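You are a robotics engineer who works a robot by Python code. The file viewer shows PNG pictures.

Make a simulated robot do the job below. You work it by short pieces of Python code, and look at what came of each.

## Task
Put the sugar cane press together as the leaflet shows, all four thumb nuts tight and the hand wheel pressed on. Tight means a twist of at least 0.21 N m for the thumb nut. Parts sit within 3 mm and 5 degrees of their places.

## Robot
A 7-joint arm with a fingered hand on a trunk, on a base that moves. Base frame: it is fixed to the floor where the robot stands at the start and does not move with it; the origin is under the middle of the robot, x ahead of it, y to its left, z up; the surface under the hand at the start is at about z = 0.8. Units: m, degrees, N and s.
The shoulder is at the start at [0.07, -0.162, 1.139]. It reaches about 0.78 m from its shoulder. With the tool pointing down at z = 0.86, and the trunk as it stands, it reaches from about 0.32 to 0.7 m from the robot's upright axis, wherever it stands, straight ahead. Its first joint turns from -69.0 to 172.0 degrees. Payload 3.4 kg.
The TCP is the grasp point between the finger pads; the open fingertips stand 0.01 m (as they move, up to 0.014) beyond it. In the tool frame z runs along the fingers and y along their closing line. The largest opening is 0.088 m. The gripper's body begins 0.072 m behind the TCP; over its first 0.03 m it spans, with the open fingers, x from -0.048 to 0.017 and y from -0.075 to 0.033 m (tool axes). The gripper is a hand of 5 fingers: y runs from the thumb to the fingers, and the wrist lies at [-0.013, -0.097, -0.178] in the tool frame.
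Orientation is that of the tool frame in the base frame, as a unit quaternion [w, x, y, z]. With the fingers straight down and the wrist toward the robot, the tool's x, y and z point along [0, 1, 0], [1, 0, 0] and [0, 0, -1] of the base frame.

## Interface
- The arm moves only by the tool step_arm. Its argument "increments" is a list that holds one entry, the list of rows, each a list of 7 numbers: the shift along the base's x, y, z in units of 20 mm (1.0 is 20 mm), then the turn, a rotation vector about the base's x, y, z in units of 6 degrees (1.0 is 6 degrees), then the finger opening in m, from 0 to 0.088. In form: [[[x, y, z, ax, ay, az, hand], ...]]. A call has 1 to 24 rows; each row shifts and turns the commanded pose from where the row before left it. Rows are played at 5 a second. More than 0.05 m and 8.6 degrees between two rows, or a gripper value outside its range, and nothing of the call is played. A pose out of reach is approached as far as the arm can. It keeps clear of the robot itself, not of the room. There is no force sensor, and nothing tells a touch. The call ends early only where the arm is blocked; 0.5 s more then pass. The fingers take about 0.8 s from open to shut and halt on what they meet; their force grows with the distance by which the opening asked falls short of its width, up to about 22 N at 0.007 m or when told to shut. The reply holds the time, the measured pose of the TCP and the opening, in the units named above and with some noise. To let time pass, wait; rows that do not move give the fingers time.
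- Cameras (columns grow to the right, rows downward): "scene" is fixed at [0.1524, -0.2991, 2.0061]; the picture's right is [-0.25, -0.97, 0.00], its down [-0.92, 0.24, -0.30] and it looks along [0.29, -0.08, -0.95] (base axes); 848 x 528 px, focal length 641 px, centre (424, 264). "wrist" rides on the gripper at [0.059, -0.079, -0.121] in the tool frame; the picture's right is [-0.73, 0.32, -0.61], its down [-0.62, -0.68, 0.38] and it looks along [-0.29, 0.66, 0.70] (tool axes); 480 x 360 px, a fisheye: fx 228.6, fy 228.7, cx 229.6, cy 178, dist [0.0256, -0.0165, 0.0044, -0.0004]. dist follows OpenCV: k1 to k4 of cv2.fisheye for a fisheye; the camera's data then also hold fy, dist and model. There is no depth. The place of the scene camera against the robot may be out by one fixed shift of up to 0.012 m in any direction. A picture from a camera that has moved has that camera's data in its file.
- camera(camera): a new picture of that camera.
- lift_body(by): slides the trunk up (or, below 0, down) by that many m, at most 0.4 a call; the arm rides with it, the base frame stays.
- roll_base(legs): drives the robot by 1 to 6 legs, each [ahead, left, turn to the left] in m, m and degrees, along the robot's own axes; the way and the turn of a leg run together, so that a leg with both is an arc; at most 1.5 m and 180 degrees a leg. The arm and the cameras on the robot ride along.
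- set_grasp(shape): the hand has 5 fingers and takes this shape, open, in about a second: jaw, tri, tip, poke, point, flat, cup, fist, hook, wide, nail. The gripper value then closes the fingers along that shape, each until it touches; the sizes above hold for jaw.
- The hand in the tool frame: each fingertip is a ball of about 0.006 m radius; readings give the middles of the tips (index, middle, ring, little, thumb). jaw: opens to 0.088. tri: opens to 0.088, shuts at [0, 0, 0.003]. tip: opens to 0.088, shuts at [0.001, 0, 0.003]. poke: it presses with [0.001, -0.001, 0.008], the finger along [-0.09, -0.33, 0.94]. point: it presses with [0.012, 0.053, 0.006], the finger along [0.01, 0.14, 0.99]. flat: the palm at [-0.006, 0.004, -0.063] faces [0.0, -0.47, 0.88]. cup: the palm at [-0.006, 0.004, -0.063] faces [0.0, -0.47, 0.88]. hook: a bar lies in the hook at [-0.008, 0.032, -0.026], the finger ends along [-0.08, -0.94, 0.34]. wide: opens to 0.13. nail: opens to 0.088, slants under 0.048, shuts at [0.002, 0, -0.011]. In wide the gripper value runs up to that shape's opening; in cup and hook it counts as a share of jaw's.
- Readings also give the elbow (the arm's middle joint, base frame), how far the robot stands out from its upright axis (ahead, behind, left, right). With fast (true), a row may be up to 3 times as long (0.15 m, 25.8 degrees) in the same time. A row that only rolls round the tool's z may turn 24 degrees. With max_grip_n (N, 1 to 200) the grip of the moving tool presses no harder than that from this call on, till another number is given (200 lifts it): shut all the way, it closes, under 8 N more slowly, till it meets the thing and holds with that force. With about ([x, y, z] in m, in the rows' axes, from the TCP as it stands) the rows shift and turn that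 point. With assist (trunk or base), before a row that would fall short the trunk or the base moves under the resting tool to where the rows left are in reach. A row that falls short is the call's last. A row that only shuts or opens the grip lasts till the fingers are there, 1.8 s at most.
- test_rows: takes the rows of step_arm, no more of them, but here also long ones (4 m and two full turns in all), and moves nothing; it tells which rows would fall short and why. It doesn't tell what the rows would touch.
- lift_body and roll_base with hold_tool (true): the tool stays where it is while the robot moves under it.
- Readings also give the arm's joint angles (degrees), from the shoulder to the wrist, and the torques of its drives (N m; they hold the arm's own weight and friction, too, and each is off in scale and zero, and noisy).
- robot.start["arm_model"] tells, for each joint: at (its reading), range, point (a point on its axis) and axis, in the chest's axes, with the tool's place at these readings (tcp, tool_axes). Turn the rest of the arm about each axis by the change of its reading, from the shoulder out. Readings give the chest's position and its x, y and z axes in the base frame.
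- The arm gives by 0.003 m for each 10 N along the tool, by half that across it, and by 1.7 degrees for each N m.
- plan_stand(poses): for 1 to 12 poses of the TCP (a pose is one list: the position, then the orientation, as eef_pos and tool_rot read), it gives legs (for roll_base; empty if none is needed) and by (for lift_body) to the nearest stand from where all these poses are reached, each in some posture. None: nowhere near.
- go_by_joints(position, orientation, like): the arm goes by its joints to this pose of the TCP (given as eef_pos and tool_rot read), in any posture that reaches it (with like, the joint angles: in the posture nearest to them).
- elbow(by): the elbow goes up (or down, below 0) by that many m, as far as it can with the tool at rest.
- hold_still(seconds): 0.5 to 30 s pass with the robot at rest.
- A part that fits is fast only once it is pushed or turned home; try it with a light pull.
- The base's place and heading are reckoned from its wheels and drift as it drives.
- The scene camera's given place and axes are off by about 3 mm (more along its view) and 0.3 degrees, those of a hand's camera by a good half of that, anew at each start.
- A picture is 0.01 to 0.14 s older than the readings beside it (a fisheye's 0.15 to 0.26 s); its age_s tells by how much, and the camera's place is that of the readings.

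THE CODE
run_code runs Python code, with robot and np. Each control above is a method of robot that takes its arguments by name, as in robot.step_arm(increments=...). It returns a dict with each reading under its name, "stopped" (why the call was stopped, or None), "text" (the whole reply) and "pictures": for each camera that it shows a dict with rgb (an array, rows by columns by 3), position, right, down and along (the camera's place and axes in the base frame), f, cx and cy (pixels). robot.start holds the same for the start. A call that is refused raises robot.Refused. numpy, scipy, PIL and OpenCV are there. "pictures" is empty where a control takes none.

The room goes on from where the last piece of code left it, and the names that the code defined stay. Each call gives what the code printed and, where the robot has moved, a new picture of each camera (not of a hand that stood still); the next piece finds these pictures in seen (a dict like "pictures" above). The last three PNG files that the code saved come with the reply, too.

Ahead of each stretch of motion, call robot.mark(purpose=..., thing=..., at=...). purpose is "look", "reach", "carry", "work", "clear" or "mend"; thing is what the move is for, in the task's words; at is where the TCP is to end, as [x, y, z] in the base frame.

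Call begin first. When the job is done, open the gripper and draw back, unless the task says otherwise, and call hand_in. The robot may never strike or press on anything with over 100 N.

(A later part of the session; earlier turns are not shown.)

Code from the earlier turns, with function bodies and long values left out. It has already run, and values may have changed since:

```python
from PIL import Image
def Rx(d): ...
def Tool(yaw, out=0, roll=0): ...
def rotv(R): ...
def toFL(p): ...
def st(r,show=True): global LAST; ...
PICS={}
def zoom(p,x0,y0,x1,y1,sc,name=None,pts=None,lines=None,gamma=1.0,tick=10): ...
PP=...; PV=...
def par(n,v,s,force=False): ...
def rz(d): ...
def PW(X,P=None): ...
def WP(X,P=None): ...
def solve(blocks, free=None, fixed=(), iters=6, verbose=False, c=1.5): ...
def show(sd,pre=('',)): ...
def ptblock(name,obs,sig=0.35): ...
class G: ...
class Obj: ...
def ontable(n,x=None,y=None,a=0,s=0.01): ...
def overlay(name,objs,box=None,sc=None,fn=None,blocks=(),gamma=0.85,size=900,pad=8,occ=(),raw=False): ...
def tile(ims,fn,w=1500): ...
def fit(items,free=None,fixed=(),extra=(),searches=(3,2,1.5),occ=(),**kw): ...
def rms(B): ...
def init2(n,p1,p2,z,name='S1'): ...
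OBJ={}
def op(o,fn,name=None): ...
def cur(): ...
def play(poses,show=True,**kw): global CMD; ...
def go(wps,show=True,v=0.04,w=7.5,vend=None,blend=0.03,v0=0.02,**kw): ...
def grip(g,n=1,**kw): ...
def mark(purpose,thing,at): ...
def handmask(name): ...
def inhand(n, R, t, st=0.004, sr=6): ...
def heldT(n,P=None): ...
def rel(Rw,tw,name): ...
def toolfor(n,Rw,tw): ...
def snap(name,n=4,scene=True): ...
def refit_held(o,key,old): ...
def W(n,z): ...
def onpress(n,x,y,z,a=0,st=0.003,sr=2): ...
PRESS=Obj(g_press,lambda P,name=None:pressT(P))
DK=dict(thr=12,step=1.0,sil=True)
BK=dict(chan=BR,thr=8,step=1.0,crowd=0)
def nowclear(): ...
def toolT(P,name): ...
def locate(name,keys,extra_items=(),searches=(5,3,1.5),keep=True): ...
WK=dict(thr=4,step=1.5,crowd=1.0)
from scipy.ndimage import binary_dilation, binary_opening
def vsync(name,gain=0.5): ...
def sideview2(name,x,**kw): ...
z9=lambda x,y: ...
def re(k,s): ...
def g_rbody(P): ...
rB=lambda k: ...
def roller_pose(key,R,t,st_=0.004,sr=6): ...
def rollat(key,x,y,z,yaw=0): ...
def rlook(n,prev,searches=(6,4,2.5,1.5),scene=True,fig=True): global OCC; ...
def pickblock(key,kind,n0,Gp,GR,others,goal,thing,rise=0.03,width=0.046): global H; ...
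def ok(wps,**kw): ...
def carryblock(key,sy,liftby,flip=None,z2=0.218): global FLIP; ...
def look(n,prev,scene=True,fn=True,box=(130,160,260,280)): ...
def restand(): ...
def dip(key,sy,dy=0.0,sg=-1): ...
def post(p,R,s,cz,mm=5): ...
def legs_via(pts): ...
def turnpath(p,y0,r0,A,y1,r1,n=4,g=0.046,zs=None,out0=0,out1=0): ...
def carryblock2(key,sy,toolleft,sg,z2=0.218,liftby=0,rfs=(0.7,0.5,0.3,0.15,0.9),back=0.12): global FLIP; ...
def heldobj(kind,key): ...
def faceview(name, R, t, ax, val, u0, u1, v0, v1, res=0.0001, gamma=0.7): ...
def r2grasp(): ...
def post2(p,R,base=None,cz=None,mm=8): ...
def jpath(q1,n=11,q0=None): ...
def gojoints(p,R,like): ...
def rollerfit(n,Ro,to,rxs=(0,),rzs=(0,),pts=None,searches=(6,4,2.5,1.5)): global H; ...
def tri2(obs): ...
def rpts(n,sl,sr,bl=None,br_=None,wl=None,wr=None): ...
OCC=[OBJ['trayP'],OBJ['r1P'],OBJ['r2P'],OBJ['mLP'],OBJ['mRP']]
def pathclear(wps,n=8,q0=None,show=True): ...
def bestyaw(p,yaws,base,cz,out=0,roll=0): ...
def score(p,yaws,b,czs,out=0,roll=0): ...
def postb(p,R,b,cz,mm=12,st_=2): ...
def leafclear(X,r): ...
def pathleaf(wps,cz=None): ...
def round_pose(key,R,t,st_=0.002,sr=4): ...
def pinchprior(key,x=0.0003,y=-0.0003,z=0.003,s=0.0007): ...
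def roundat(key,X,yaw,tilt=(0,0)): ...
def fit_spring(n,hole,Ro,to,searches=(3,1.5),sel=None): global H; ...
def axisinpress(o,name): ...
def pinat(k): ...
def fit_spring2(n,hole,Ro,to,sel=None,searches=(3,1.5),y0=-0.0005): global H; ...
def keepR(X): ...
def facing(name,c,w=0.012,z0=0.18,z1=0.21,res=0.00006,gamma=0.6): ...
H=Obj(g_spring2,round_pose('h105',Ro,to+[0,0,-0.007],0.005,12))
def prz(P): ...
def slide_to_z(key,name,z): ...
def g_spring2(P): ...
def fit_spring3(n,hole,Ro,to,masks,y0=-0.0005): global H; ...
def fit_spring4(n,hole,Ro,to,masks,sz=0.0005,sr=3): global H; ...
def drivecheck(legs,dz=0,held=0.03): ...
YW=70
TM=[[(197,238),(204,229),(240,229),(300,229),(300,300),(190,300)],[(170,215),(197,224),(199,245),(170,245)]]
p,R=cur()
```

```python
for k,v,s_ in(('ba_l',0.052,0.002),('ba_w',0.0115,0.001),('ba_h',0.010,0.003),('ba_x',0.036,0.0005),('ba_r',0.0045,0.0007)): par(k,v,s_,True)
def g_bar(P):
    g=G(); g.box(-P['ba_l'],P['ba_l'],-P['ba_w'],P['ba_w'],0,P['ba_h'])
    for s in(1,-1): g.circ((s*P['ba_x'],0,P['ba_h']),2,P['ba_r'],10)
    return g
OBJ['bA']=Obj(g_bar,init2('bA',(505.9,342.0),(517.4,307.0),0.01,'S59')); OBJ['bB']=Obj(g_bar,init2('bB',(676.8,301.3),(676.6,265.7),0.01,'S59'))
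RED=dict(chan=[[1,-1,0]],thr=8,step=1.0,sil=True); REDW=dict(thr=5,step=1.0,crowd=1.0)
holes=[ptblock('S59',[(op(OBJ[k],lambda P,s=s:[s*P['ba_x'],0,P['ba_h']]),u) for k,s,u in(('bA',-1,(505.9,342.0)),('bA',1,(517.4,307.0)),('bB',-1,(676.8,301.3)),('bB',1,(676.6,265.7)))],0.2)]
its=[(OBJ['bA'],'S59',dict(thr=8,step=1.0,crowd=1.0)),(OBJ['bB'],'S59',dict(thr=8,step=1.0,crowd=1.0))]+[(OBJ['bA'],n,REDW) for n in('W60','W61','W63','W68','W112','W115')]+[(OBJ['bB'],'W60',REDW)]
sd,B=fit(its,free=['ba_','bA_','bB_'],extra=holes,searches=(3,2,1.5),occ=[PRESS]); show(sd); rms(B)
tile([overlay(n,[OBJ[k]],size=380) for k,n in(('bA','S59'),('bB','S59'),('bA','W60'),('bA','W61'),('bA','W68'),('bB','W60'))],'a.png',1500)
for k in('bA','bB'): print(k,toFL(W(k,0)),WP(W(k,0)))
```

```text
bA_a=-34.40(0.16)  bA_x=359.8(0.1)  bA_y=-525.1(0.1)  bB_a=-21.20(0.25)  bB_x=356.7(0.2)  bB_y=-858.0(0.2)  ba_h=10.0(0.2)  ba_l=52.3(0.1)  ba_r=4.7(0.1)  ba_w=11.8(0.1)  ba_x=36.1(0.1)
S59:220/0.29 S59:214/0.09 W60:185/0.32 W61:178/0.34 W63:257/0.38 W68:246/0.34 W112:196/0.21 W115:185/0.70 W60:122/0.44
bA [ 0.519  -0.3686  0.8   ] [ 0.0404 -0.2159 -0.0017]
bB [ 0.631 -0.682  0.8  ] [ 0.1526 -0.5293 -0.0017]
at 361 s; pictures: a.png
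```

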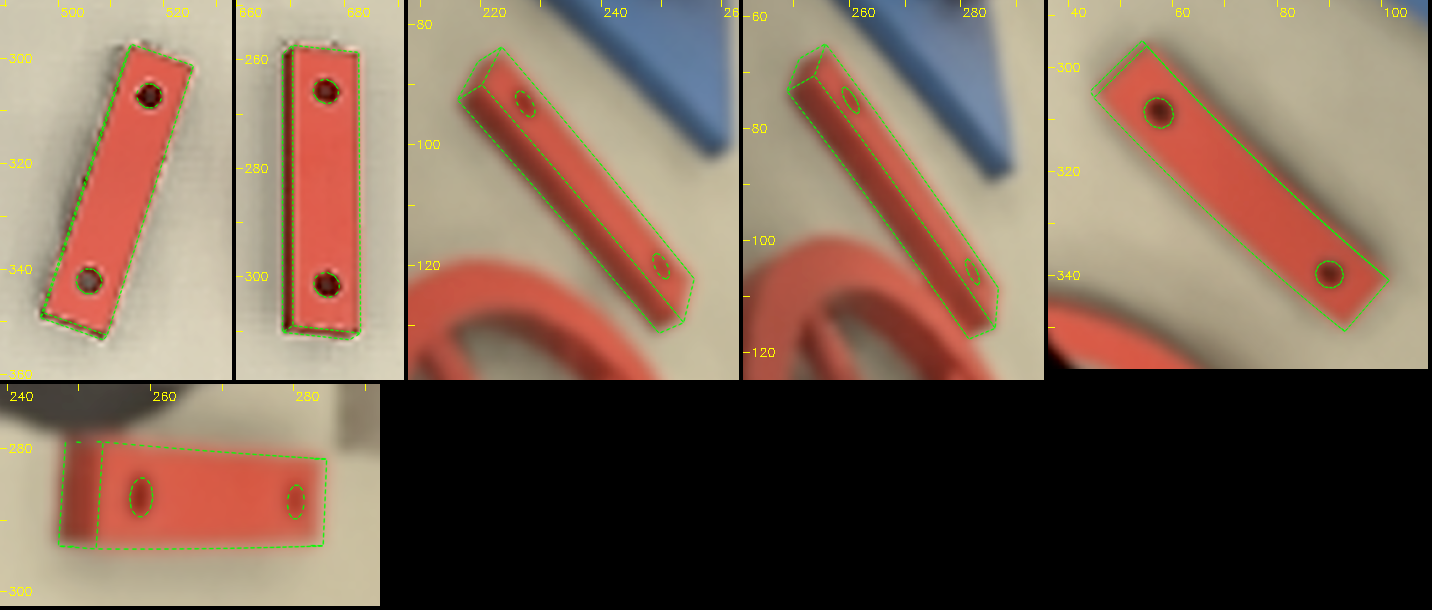

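```python
Gp=W('bA',0); Gp[2]=PV['tab']+0.0095; GR=Tool(PV['bA_a']+90); A=Gp+[0,0,0.04]
p,R=cur()
wps=[(p+[0,0,0.042],R,0.036),(PW([0.012,-0.15,0.25]),Tool(66,0,-3),0.04),(PW([0.037,-0.218,0.20]),Tool(58),0.04),(A,GR,0.04)]
g,t=ok(wps+[(Gp,GR)],blend=0.015); print(g,t); c=pathclear(wps+[(Gp,GR)])
if g and c>25:
    mark('reach','red bar (left)',Gp)
    go(wps,v0=0.01,blend=0.015); print(nowclear())
    snap('116')
    B=locate('W116',['press'],[(OBJ['bA'],'W116',REDW)],searches=(6,4,2.5,1.5))
    tile([overlay('W116',[PRESS,OBJ['bA']],box=(0,0,480,360),size=1100,blocks=B)],'a.png',1600)
```

```text
True every row is in reach
  clear [86, 115, 133, 144, 146, 123, 101, 88, 85, 87, 89] margin 32 err 0 end q [ 19.  55. -53.  51. 131. -39. -96.]
t 364.5 stop None pos [0.3576, -0.5292, 0.8557] q [-0.001, 0.303, 0.953, 0.002] w 0.0382 
  j [18.6, 63.8, -54.2, 65.0, 128.7, -34.5, -86.1] tau [6.58, 9.74, 4.45, 0.17, 0.22, -0.1, -0.04] elb [0.1105, -0.6141, 1.202] base [-0.1072, -0.2224, 11.7] cz 1.3472
  rows 11 err mm [-0.1  0.8  4.5] deg [0.25 0.04 0.05]
83
W116tx=0.5(0.2)  W116ty=-0.6(0.2)  W116tz=-0.9(0.3)
  rot [-0.01  0.03  0.02] W116:428/0.39 W116:252/0.50
at 365 s; pictures: scene, wrist, a.png
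```

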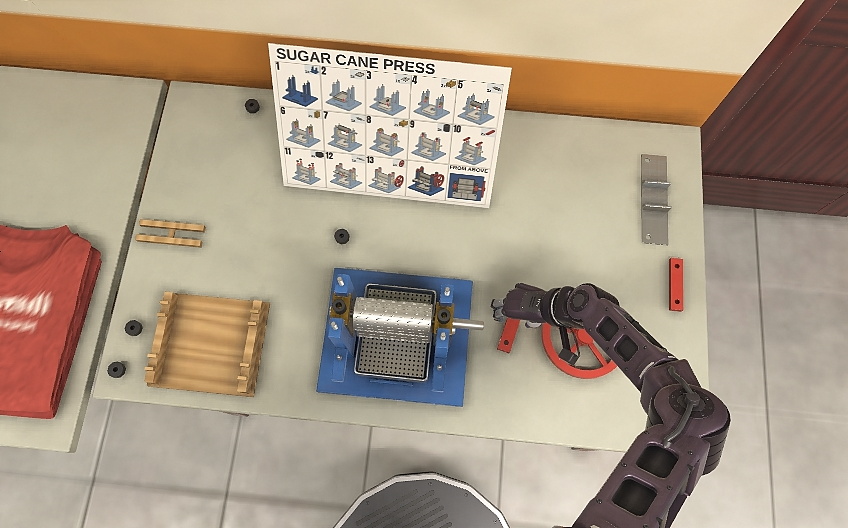

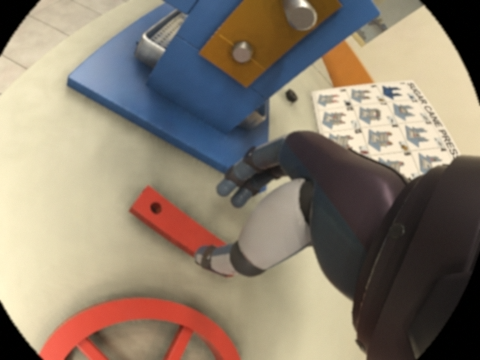

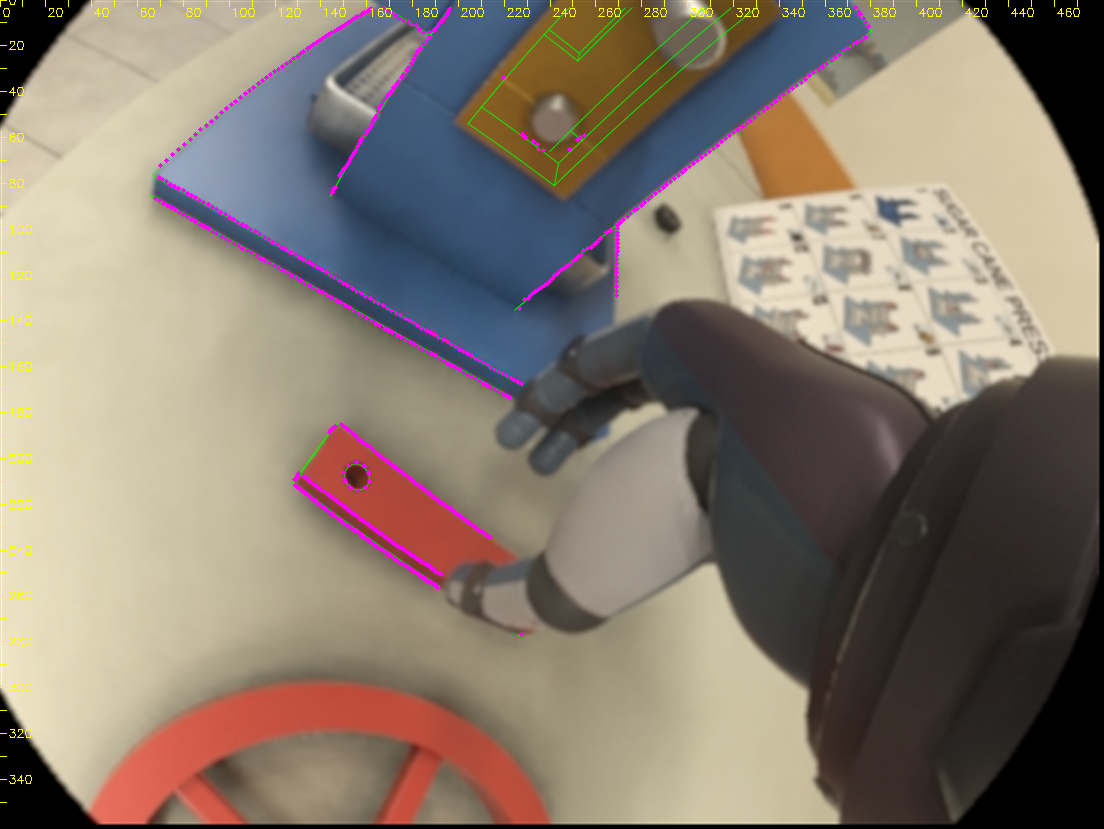

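```python
vsync('W116',0.6)
go([(Gp+[0,0,0.02],GR,0.038),(Gp,GR,0.036)],v=0.018,vend=0.006,blend=0.01)
snap('117',scene=False)
B=locate('W117',['press'],[(OBJ['bA'],'W117',REDW)],searches=(5,3,1.5))
R,t=toolT(PV,'W117'); print('tool-goal',((t-Gp)*1e3).round(1)); print(rel(*OBJ['bA'].pose(PV),'W117')[1], LAST['fingertips'])
tile([overlay('W117',[OBJ['bA']],box=(130,150,290,290),size=700,gamma=0.7,blocks=B),zoom(PICS['W116'],190,0,345,95,5.5,gamma=0.7)],'a.png',1600)
```

```text
vsync mm [ 0.5 -0.1  2.2] deg [0.26 0.01 0.11]
t 365.5 stop None pos [0.3576, -0.5277, 0.8102] q [-0.001, 0.303, 0.953, 0.0] w 0.036 
  j [18.6, 54.7, -51.3, 51.4, 128.9, -38.2, -94.4] tau [6.76, 9.9, 3.51, 0.72, 0.16, 0.0, 0.03] elb [0.1212, -0.5862, 1.1662] base [-0.1072, -0.2224, 11.7] cz 1.3472
  rows 3 err mm [-0.1  2.3 -1. ] deg [0.03 0.11 0.05]
W117tx=0.3(0.2)  W117ty=-1.9(0.2)  W117tz=1.7(0.3)
  rot [-0.01 -0.01 -0.01] W117:363/0.48 W117:236/0.77
tool-goal [-0.3  0.4 -0. ]
[-0.0005 -0.0002  0.0095] [[0.0075, 0.0237, 0.0032], [-0.0064, 0.0242, 0.0034], [-0.0208, -0.0066, -0.0458], [-0.0306, -0.0074, -0.0522], [0.0003, -0.0241, 0.0024]]
at 366 s; pictures: scene, wrist, a.png
```

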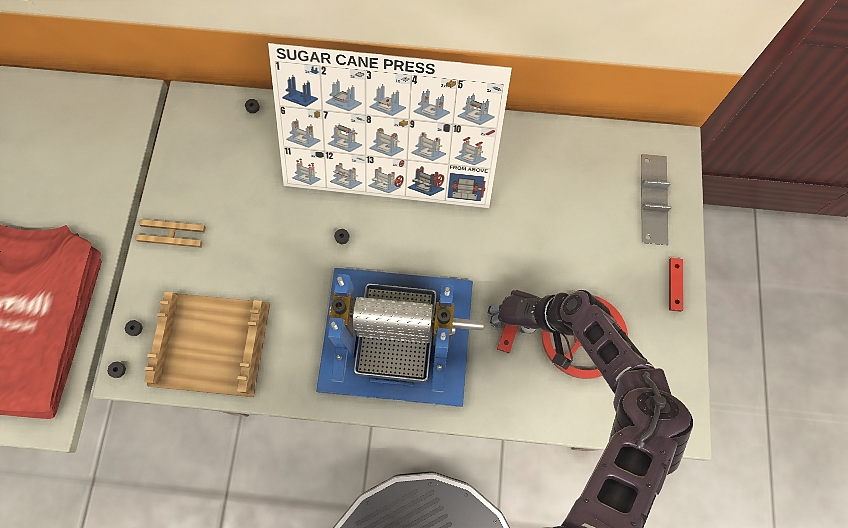

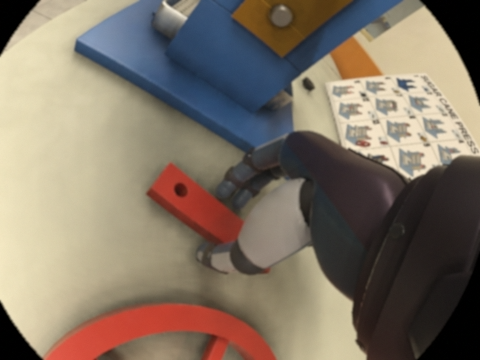

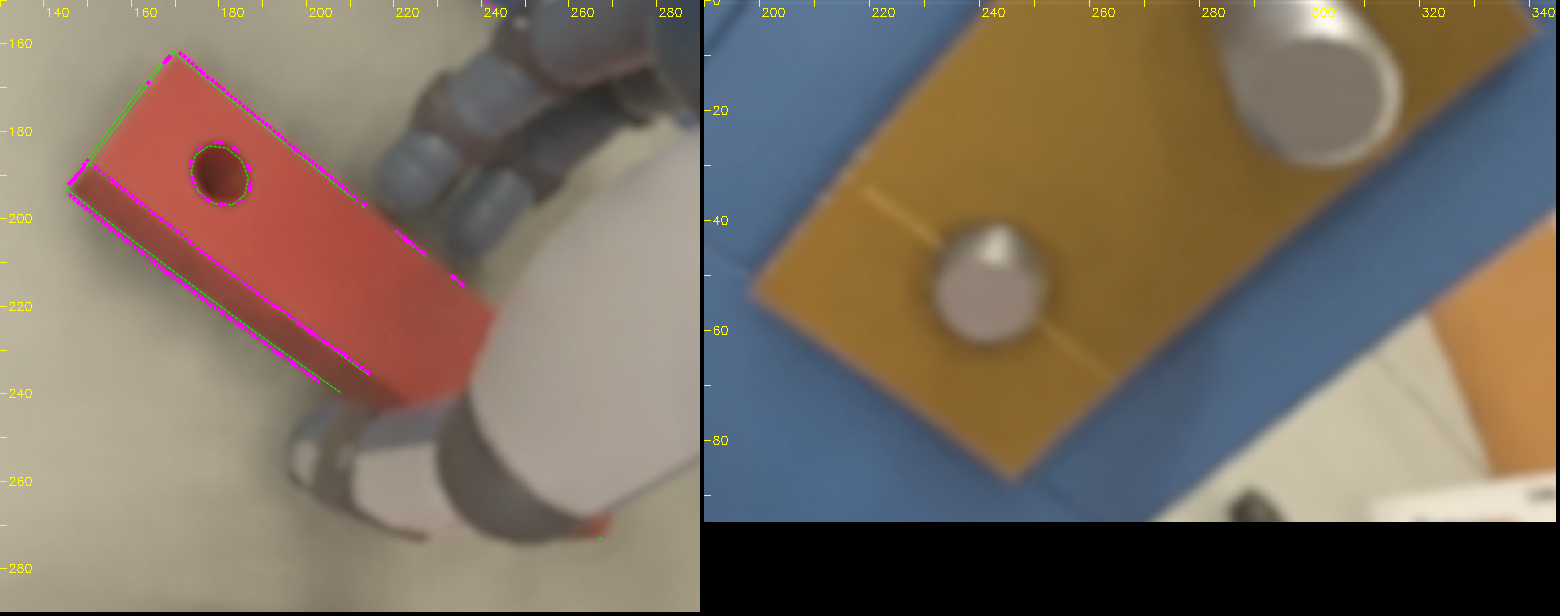

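```python
its=[(OBJ['bA'],n,REDW) for n in('W116','W117')]+[(OBJ['bA'],'S59',dict(thr=8,step=1.0,crowd=1.0))]
sd,B=fit(its,free=['ba_','bA_'],searches=(2,1.5),occ=[PRESS]); show(sd); rms(B)
Ro,to=rel(*OBJ['bA'].pose(PV),'W117')
grip(0.0,max_grip_n=15); print(LAST['fingertips']); assert LAST['gripper_width']>0.013
snap('118',scene=False)
def redmask(name):
    handmask(name); im=PICS[name]['rgb'].astype(float); rd=((im[...,0]-im[...,1])/(im.sum(2)+20)>0.15)
    PICS[name]['mask']=binary_dilation(binary_opening(PICS[name]['mask']&~rd),iterations=2)
redmask('W118')
H=Obj(g_bar,inhand('h118',Ro,to,0.003,3)); PP['h118_tz']=(0,0.0007)
sd,B=fit([(H,'W118',REDW)],free=['h118'],searches=(5,3,1.5)); show(sd); rms(B)
mark('carry','red bar (left)',PW([0,0.085,0.22]))
go([(cur()[0]+[0,0,0.04],None)],v=0.014,v0=0.005); print(LAST['fingertips'])
snap('119',scene=False); redmask('W119'); H.pose=inhand('h119',*heldT('h118'),0.002,3)
sd,B=fit([(H,'W119',REDW)],free=['h119'],searches=(5,3,1.5)); show(sd); rms(B)
tile([overlay('W119',[H],box=(130,150,290,290),size=700,gamma=0.7,blocks=B)],'a.png',1600)
```

```text
bA_a=-34.37(0.20)  bA_x=359.4(0.2)  bA_y=-525.2(0.1)  ba_h=11.1(0.3)  ba_l=52.1(0.2)  ba_r=5.0(0.1)  ba_w=11.9(0.1)  ba_x=36.1(0.2)
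W116:259/0.18 W117:234/0.25 S59:230/0.35
t 366.2 stop None pos [0.3576, -0.5281, 0.8105] q [-0.001, 0.303, 0.953, -0.002] w 0.0214 
  j [18.6, 54.8, -51.4, 51.5, 128.8, -38.1, -94.3] tau [6.22, 9.6, 4.06, 0.45, 0.29, -0.1, -0.03] elb [0.1212, -0.5862, 1.1662] base [-0.1072, -0.2224, 11.7] cz 1.3472
  rows 1 err mm [-0.1  1.9 -0.7] deg [-0.18  0.18  0.05]
[[0.0075, 0.016, 0.0036], [-0.0079, 0.0182, 0.0037], [-0.0208, -0.0066, -0.0458], [-0.0306, -0.0074, -0.0522], [0.0, -0.0177, 0.0033]]
h118_rx=0.48(1.17)  h118_ry=-0.11(0.73)  h118_rz=-0.27(0.41)  h118_tx=-0.1(0.2)  h118_ty=0.1(0.4)  h118_tz=0.4(0.5)
W118:238/0.29
t 367.5 stop None pos [0.3567, -0.5279, 0.849] q [-0.001, 0.302, 0.953, -0.002] w 0.0118 
  j [17.8, 62.9, -52.7, 64.6, 126.3, -34.7, -85.0] tau [7.08, 10.25, 4.94, 0.34, 0.39, -0.15, -0.03] elb [0.1097, -0.6082, 1.1988] base [-0.1072, -0.2224, 11.7] cz 1.3471
  rows 4 err mm [-1.   2.1 -2.2] deg [-0.18  0.18  0.16]
[[0.0074, 0.0109, 0.0036], [-0.0067, 0.0126, 0.0025], [-0.0212, -0.0072, -0.0519], [-0.0305, -0.007, -0.0572], [-0.0019, -0.0124, 0.0021]]
h119_rx=0.10(1.76)  h119_ry=-0.91(2.10)  h119_rz=-0.63(1.88)  h119_tx=0.7(0.4)  h119_ty=0.9(1.4)  h119_tz=0.4(1.9)
W119:33/0.52
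at 368 s; pictures: scene, wrist, a.png
```

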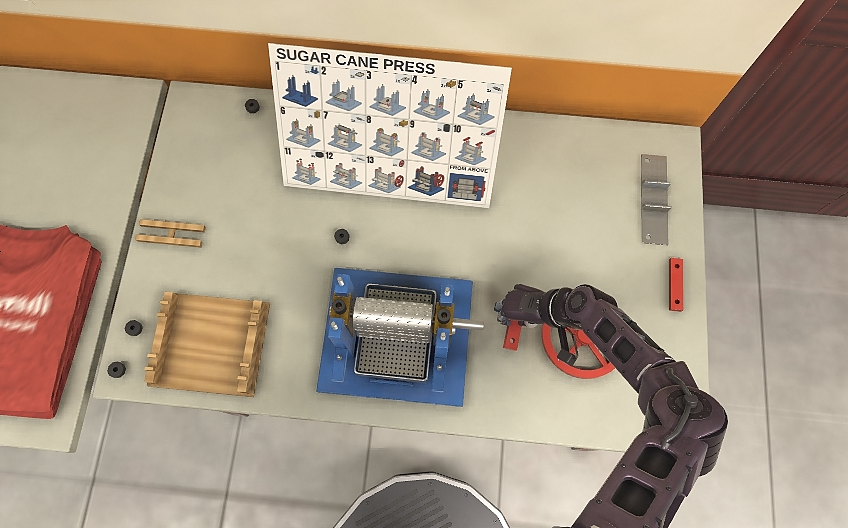

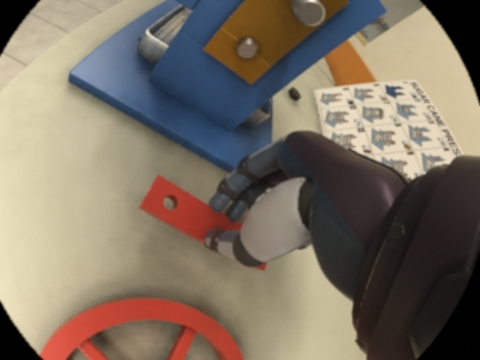

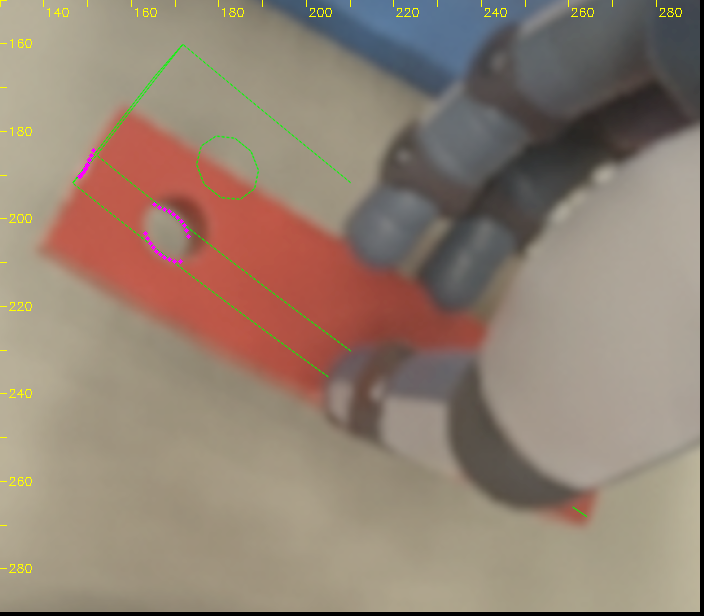

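```python
snap('120'); redmask('W120')
Ro,to=heldT('h118'); res=[]
for rx in(-40,-25,25,40):
  for dz in(0.0,0.006):
    R_=Ro@Rx(rx); t_=to+Ro@[0,0,0.005]-R_@[0,0,0.005]+[0,0,dz]
    H=Obj(g_bar,inhand('h120',R_,t_,0.005,12))
    pb=[ptblock('W120',[(op(H,lambda P,s=s:s(P),'W120'),u) for s,u in((lambda P:[-P['ba_x'],0,P['ba_h']],(170,202.3)),(lambda P:[-P['ba_l'],P['ba_w'],P['ba_h']],(158.3,174.3)),(lambda P:[-P['ba_l'],-P['ba_w'],P['ba_h']],(138.8,206.8)))],0.7)]
    solve(pb,free=['h120'])
    sd,B=fit([(H,'W120',REDW)],free=['h120'],extra=pb,searches=(5,3,1.5)); R_,t_=heldT('h120'); print(rx,dz,len(B[0].m),(t_*1e3).round(1),np.degrees(rotv(Ro.T@R_)).round(1),np.abs(pb[0](PV)).max().round(1)); res.append((len(B[0].m),R_,t_))
_,R_,t_=max(res,key=lambda r:r[0]); H=Obj(g_bar,inhand('h120',R_,t_,0.003,5)); sd,B=fit([(H,'W120',REDW)],free=['h120'],searches=(2,1.5)); rms(B); print(H.pose(PV,'W120')[1])
tile([overlay('W120',[H],box=(130,150,290,290),size=800,gamma=0.7,blocks=B),overlay('S120',[H],size=500,raw=True)],'a.png',1600)
```

```text
-40 0.0 241 [-0.9 -2.4 12.2] [12.5 -5.1  6.2] 2.1
-40 0.006 241 [-0.9 -2.1 12.8] [12.5 -4.7  6.3] 2.1
-25 0.0 240 [-0.9 -2.2 12.4] [12.9 -5.   6.2] 2.0
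-25 0.006 239 [-0.9 -2.  12.9] [12.9 -4.6  6.3] 2.1
25 0.0 240 [-0.9 -1.8 12.6] [14.2 -4.8  6.4] 1.8
25 0.006 158 [-0.6 -0.5 14.6] [15.5 -2.4  7.4] 1.4
40 0.0 147 [-0.9 -0.7 13.3] [18.1 -4.3  6.6] 1.6
40 0.006 146 [-0.9 -0.  14.1] [19.2 -3.8  6.8] 1.6
W120:241/0.24
[ 0.3589 -0.5242  0.8367]
at 368 s; pictures: a.png
```

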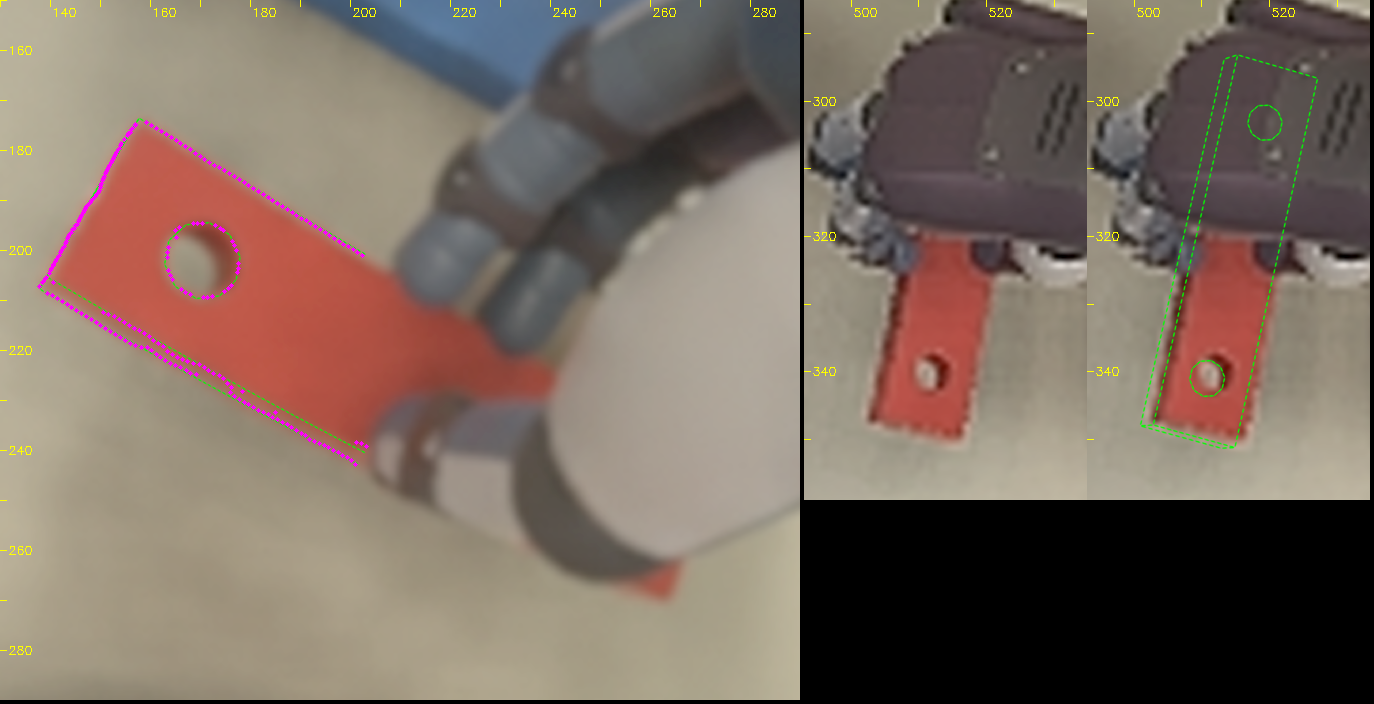

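```python
mark('mend','red bar (left)',Gp)
p,R=cur()
go([(p+[0,0,-0.033],R)],v=0.012,v0=0.008,vend=0.005)
grip(0.04)
snap('121'); redmask('W121')
locate('W121',['press'],searches=(5,3,1.5))
best_=[]
x0=(PV['bA_x'],PV['bA_y'],PV['bA_a'])
for da in(0,4,8):
  for d in(0,-0.003):
    v_=rz(x0[2])@[0,d,0]; OBJ['bA'].pose=ontable('bA',x0[0]+v_[0],x0[1]+v_[1],x0[2]+da)
    sd,B=fit([(OBJ['bA'],'W121',REDW)],free=['bA_'],searches=(6,4,2.5,1.5)); best_.append((len(B[0].m),PV['bA_x'],PV['bA_y'],PV['bA_a']))
print(np.round(best_,4)); OBJ['bA'].pose=ontable('bA',*max(best_)[1:]); sd,B=fit([(OBJ['bA'],'W121',REDW)],free=['bA_'],searches=(2,1.5)); show(sd); rms(B)
tile([overlay('W121',[OBJ['bA']],box=(130,150,290,290),size=700,gamma=0.7,blocks=B),overlay('S121',[OBJ['bA']],size=500)],'a.png',1600)
```

```text
t 368.8 stop None pos [0.3574, -0.5268, 0.8192] q [0.0, 0.303, 0.953, -0.001] w 0.0111 
  j [18.8, 57.0, -52.6, 55.0, 128.9, -36.9, -92.0] tau [4.82, 9.6, 3.38, 0.04, 0.0, -0.02, -0.12] elb [0.1158, -0.591, 1.1736] base [-0.1072, -0.2224, 11.7] cz 1.3459
  rows 4 err mm [-0.3  3.2  1. ] deg [-0.11  0.03  0.05]
t 370.1 stop None pos [0.3563, -0.527, 0.8183] q [-0.001, 0.302, 0.953, -0.001] w 0.0404 
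  j [18.6, 56.7, -52.4, 54.6, 129.0, -37.0, -92.5] tau [6.04, 10.3, 3.79, 0.49, 0.16, -0.03, 0.03] elb [0.118, -0.5907, 1.1726] base [-0.1072, -0.2224, 11.7] cz 1.3455
  rows 1 err mm [-1.4  3.   0.1] deg [-0.07  0.14  0.16]
W121tx=1.9(0.4)  W121ty=-2.3(0.4)  W121tz=0.8(0.4)
  rot [0.01 0.01 0.02] W121:374/0.32
[[142.       0.3609  -0.5264 -31.7065]
 [296.       0.3606  -0.526  -25.3605]
 [297.       0.3606  -0.526  -25.3643]
 [297.       0.3606  -0.526  -25.3676]
 [297.       0.3606  -0.526  -25.3556]
 [297.       0.3606  -0.526  -25.3588]]
bA_a=-25.34(0.44)  bA_x=360.6(0.1)  bA_y=-526.0(0.3)
W121:294/0.24
at 370 s; pictures: scene, wrist, a.png
```

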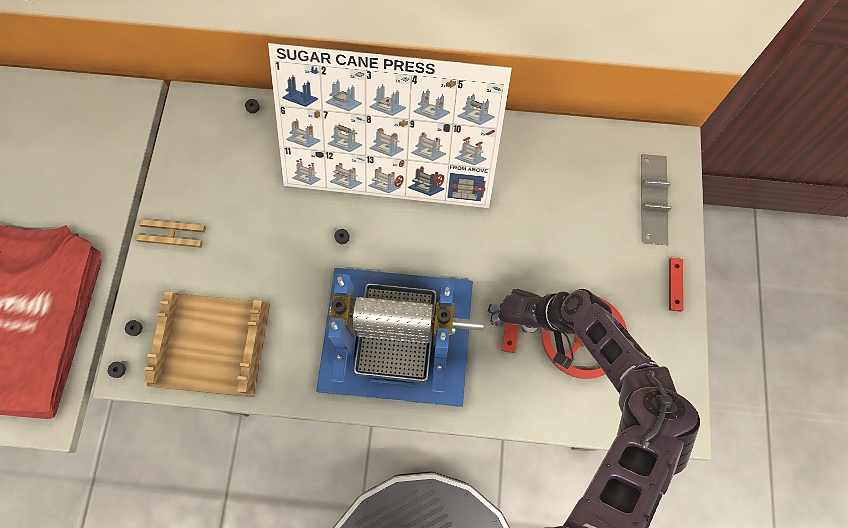

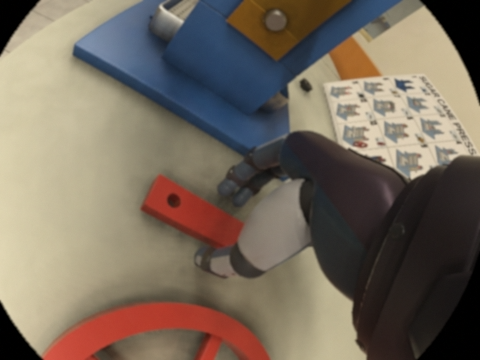

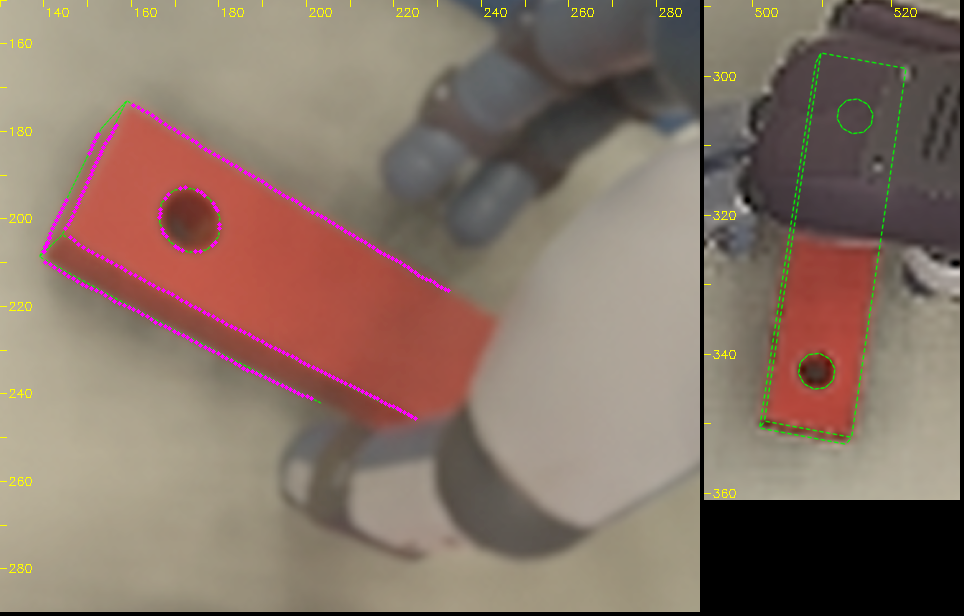

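```python
import inspect
print(cur(), CMD)
```

```text
(array([ 0.3598, -0.5251,  0.8182]), array([[-0.8252,  0.5649,  0.    ],
       [ 0.5649,  0.8252,  0.    ],
       [ 0.    ,  0.    , -1.    ]])) [array([ 0.3577, -0.53  ,  0.8182]), array([[-0.8158,  0.5783,  0.    ],
       [ 0.5783,  0.8158,  0.    ],
       [ 0.    ,  0.    , -1.    ]]), 0.04]
at 370 s; pictures: none, as the robot has not moved
```

```python
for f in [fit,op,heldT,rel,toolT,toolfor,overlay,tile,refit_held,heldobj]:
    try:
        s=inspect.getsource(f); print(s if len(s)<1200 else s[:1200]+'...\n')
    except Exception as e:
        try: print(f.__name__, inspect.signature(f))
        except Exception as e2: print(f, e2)
print(REDW,RED,BK,WK,DK)
print({k:round(v,4) for k,v in PV.items() if k.startswith(('ba_','bA','bB','nA','nu_','n_'))})
print([k for k in PICS][-8:])
Image.fromarray(zoom(PICS['W121'],60,60,420,360,2.5)).save('a.png')
```

```text
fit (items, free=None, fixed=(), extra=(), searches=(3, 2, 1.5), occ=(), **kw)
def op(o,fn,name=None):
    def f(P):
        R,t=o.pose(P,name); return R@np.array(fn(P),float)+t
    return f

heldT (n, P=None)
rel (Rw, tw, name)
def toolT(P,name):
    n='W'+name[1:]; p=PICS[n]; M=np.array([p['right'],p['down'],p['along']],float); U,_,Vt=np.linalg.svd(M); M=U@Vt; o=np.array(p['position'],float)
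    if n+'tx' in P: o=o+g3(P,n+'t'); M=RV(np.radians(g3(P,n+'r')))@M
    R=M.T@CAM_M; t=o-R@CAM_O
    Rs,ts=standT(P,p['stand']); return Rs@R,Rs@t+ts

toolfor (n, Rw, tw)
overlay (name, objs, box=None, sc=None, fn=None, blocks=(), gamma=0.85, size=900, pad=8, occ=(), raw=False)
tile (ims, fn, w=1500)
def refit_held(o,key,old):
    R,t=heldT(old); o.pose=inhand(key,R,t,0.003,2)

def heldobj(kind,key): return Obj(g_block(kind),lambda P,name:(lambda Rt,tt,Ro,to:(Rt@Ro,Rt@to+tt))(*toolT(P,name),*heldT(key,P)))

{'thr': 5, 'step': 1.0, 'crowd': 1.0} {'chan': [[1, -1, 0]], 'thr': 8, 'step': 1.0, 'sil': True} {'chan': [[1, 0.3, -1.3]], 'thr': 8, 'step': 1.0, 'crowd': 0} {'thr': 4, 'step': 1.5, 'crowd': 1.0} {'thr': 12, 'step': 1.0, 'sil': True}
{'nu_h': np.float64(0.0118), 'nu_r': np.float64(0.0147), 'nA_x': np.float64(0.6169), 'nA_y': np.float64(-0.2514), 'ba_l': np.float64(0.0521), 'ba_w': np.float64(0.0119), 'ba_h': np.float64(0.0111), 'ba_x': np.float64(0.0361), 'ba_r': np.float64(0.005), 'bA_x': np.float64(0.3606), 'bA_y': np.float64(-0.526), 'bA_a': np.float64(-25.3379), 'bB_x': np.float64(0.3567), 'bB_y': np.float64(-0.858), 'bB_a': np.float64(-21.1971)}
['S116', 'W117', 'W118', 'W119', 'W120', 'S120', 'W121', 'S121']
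at 370 s; pictures: a.png
```

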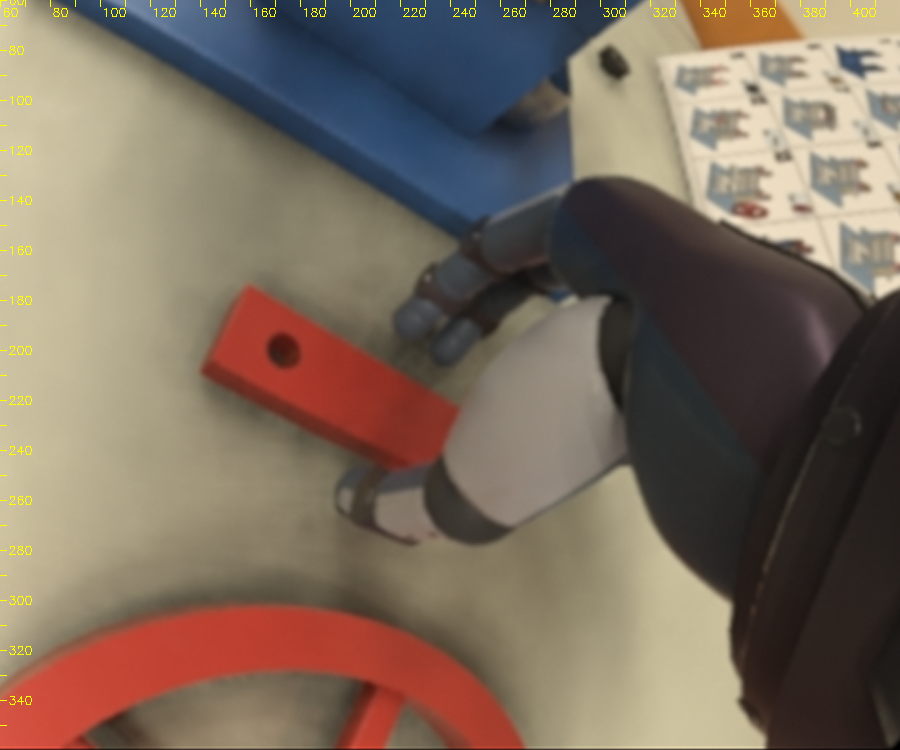

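```python
R,t=toolT(PV,'W121'); print(t.round(4),np.degrees(rotv(R@Tool(55.6).T)).round(2))
Rb,tb=OBJ['bA'].pose(PV,'W121'); print(tb.round(4)); print('bar in tool',(R.T@(tb-t)*1e3).round(1), (R.T@Rb).round(2))
print(LAST['fingertips']); print(LAST['joint angles'], LAST['eef_pos'])
print(PV.get('tz'), [k for k in PV if k.startswith('t') and len(k)<6])
print(Tool(64.7).round(3))
im=overlay('W121',[OBJ['bA']],size=800); Image.fromarray(im).save('a.png')
print(LAST['text'])
```

```text
[ 0.3602 -0.5252  0.8174] [-0.26  0.16  0.13]
[ 0.3606 -0.526   0.8017]
bar in tool [-0.8 -0.4 15.8] [[-0.99  0.16 -0.  ]
 [ 0.16  0.99 -0.01]
 [-0.   -0.01 -1.  ]]
[[0.0074, 0.0262, 0.0041], [-0.0075, 0.026, 0.0024], [-0.0205, -0.0062, -0.0456], [-0.0297, -0.0068, -0.052], [0.0003, -0.0271, 0.0022]]
[18.6, 56.7, -52.4, 54.6, 129.0, -37.0, -92.5] [0.3563, -0.527, 0.8183]
None ['tab', 'tA_x', 'tA_y', 'tA_a', 'tB_x', 'tB_y', 'tB_a', 'tr_l', 'tr_w', 'tr_h', 'tr_t']
[[-0.904  0.427  0.   ]
 [ 0.427  0.904  0.   ]
 [ 0.     0.    -1.   ]]
time_s: 370.1
eef_pos: [0.3563, -0.527, 0.8183]
tool_rot: [-0.001, 0.302, 0.953, -0.001]
gripper_width: 0.0404
shape: tri
fingertips: [[0.0074, 0.0262, 0.0041], [-0.0075, 0.026, 0.0024], [-0.0205, -0.0062, -0.0456], [-0.0297, -0.0068, -0.052], [0.0003, -0.0271, 0.0022]]
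joint angles: [18.6, 56.7, -52.4, 54.6, 129.0, -37.0, -92.5]
joint torques: [6.04, 10.3, 3.79, 0.49, 0.16, -0.03, 0.03]
elbow: [0.118, -0.5907, 1.1726]
joints allow a turn about the tool's z of: [30.0, -30.0]
trunk travel left (down, up): [-0.832, 0.108]
robot x, y, heading: [-0.1072, -0.2224, 11.7]
stands out: [0.445, 0.261, 0.261, 0.529]
chest position: [-0.1093, -0.2238, 1.3455]
chest axes: [[0.9788, 0.205, -0.0002], [-0.205, 0.9788, 0.0024], [0.0007, -0.0023, 1.0]]
at 370 s; pictures: a.png
```

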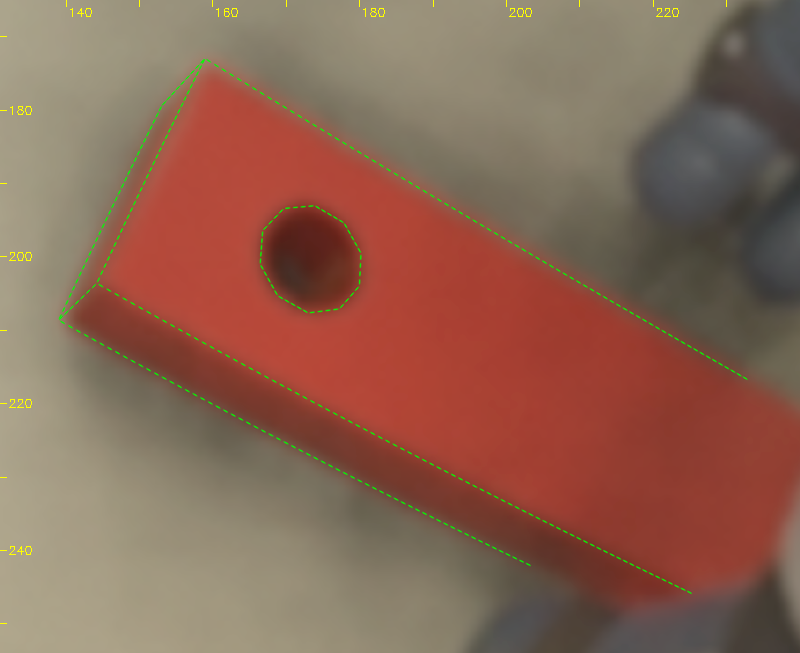

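```python
vsync('W121',0.7)
tgt=np.array([0.3606,-0.526,0.8017+0.0098])
mark('reach','red bar',tgt)
wps=[(tgt+[0,0,0.003],Tool(63),0.037),(tgt,Tool(64.7),0.036)]
print(ok(wps))
go(wps,v=0.006,w=4,v0=0.004)
snap('122',scene=False); redmask('W122')
B=locate('W122',['press'],extra_items=[(OBJ['bA'],'W122',REDW)])
R,t=toolT(PV,'W122'); Rb,tb=OBJ['bA'].pose(PV,'W122'); print('bar in tool',(R.T@(tb-t)*1e3).round(1), (R.T@Rb).round(3)); print(LAST['fingertips'])
Image.fromarray(overlay('W122',[OBJ['bA']],box=(120,150,280,290),size=800)).save('a.png')
```

```text
vsync mm [ 0.4 -0.1 -0.7] deg [-0.26  0.16  0.12]
(True, 'every row is in reach')
t 371.2 stop None pos [0.3586, -0.5281, 0.8104] q [-0.001, 0.228, 0.974, 0.0] w 0.0358 
  j [22.4, 52.1, -51.2, 44.1, 127.5, -47.8, -103.1] tau [6.71, 9.57, 3.64, 0.77, 0.35, -0.13, 0.02] elb [0.1315, -0.5738, 1.1611] base [-0.1072, -0.2224, 11.7] cz 1.3455
  rows 3 err mm [ 0.1  2.8 -1.1] deg [ 0.03  0.11 -0.12]
W122tx=0.5(0.2)  W122ty=-1.2(0.2)  W122tz=0.8(0.3)
  rot [ 0.07  0.01 -0.12] W122:371/0.62 W122:255/0.32
bar in tool [ 0.2 -1.4  8.9] [[-1.    -0.     0.003]
 [-0.     1.    -0.002]
 [-0.003 -0.002 -1.   ]]
[[0.0074, 0.0239, 0.0028], [-0.0071, 0.0238, 0.0032], [-0.0205, -0.0062, -0.0456], [-0.0296, -0.0066, -0.0513], [-0.0006, -0.0242, 0.0017]]
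at 371 s; pictures: scene, wrist, a.png
```

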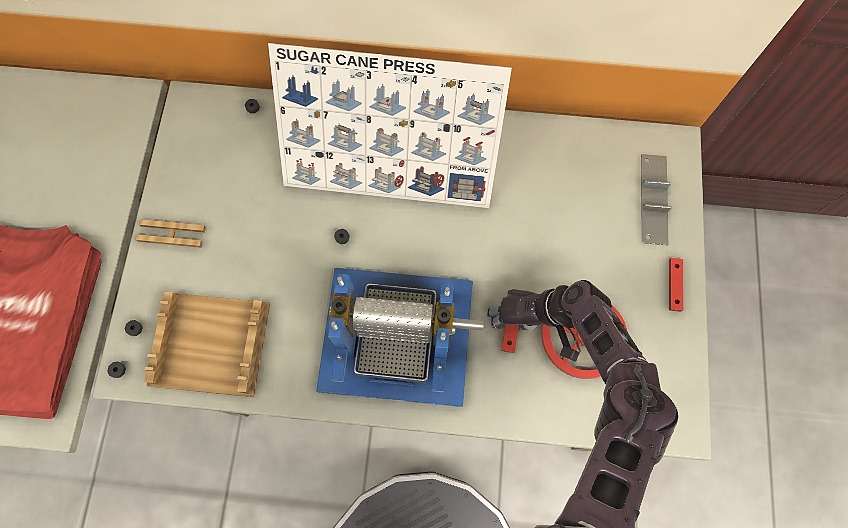

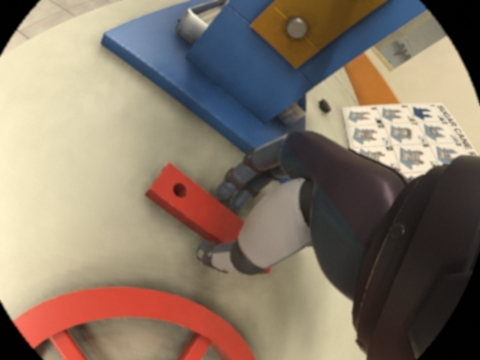

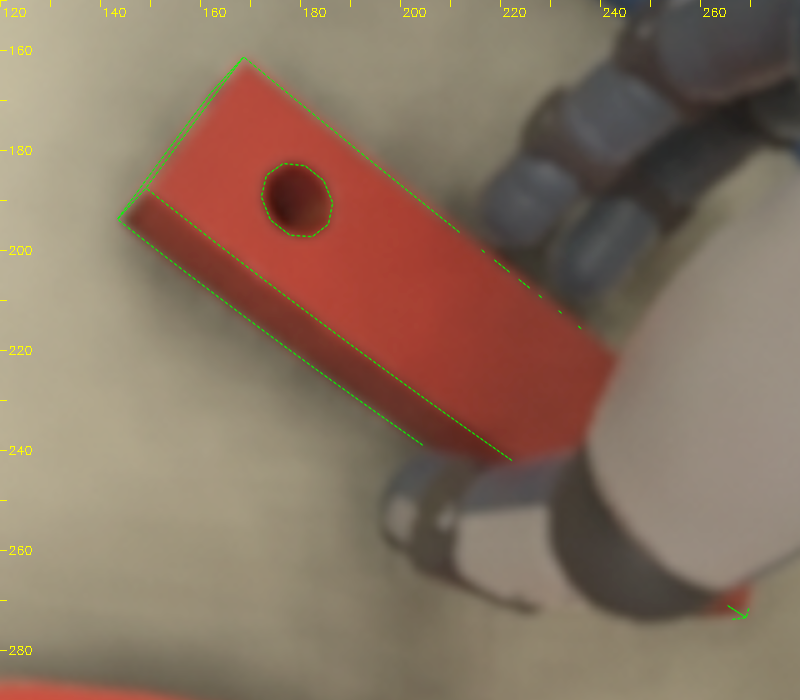

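```python
r=grip(0.0,n=5,max_grip_n=200)
print(LAST['fingertips'],LAST['gripper_width'])
snap('123',scene=False); redmask('W123')
B=locate('W123',['press'])
R,t=toolT(PV,'W123'); Rb,tb=OBJ['bA'].pose(PV,'W122')
pose=inhand('hbA2',R.T@Rb,R.T@(tb-t),0.003,6)
hb=Obj(g_bar,pose)
sd,B=fit([(hb,'W123',REDW)],free=['hbA2_t','hbA2_r'],searches=(4,2,1.5)); show(sd,('hbA2',)); rms(B)
print(heldT('hbA2'))
Image.fromarray(overlay('W123',[hb],box=(120,150,280,290),size=800)).save('a.png')
```

```text
t 373.3 stop None pos [0.3582, -0.527, 0.8097] q [-0.001, 0.229, 0.973, 0.001] w 0.0163 
  j [22.3, 52.1, -51.2, 44.3, 127.6, -47.6, -102.8] tau [6.65, 9.49, 3.49, 0.38, 0.26, -0.26, -0.04] elb [0.1312, -0.5709, 1.16] base [-0.1072, -0.2224, 11.7] cz 1.3455
  rows 5 err mm [-0.3  3.9 -1.8] deg [ 0.14  0.09 -0.25]
[[0.0079, 0.0142, 0.0027], [-0.0078, 0.0139, 0.0021], [-0.0204, -0.0063, -0.0529], [-0.0305, -0.007, -0.0584], [0.0003, -0.0173, 0.0012]] 0.0163
W123tx=1.3(0.4)  W123ty=-1.6(0.4)  W123tz=0.4(0.4)
  rot [0.01 0.04 0.03] W123:375/0.32
hbA2_rx=0.20(1.21)  hbA2_ry=-0.53(0.93)  hbA2_rz=-0.11(0.42)  hbA2_tx=-0.3(0.2)  hbA2_ty=1.1(0.5)  hbA2_tz=0.2(0.9)
W123:226/0.26
(array([[-0.9999,  0.0008,  0.0134],
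       [ 0.0007,  1.    , -0.0023],
       [-0.0134, -0.0023, -0.9999]]), array([ 0.0004, -0.0007,  0.0084]))
at 373 s; pictures: scene, wrist, a.png
```

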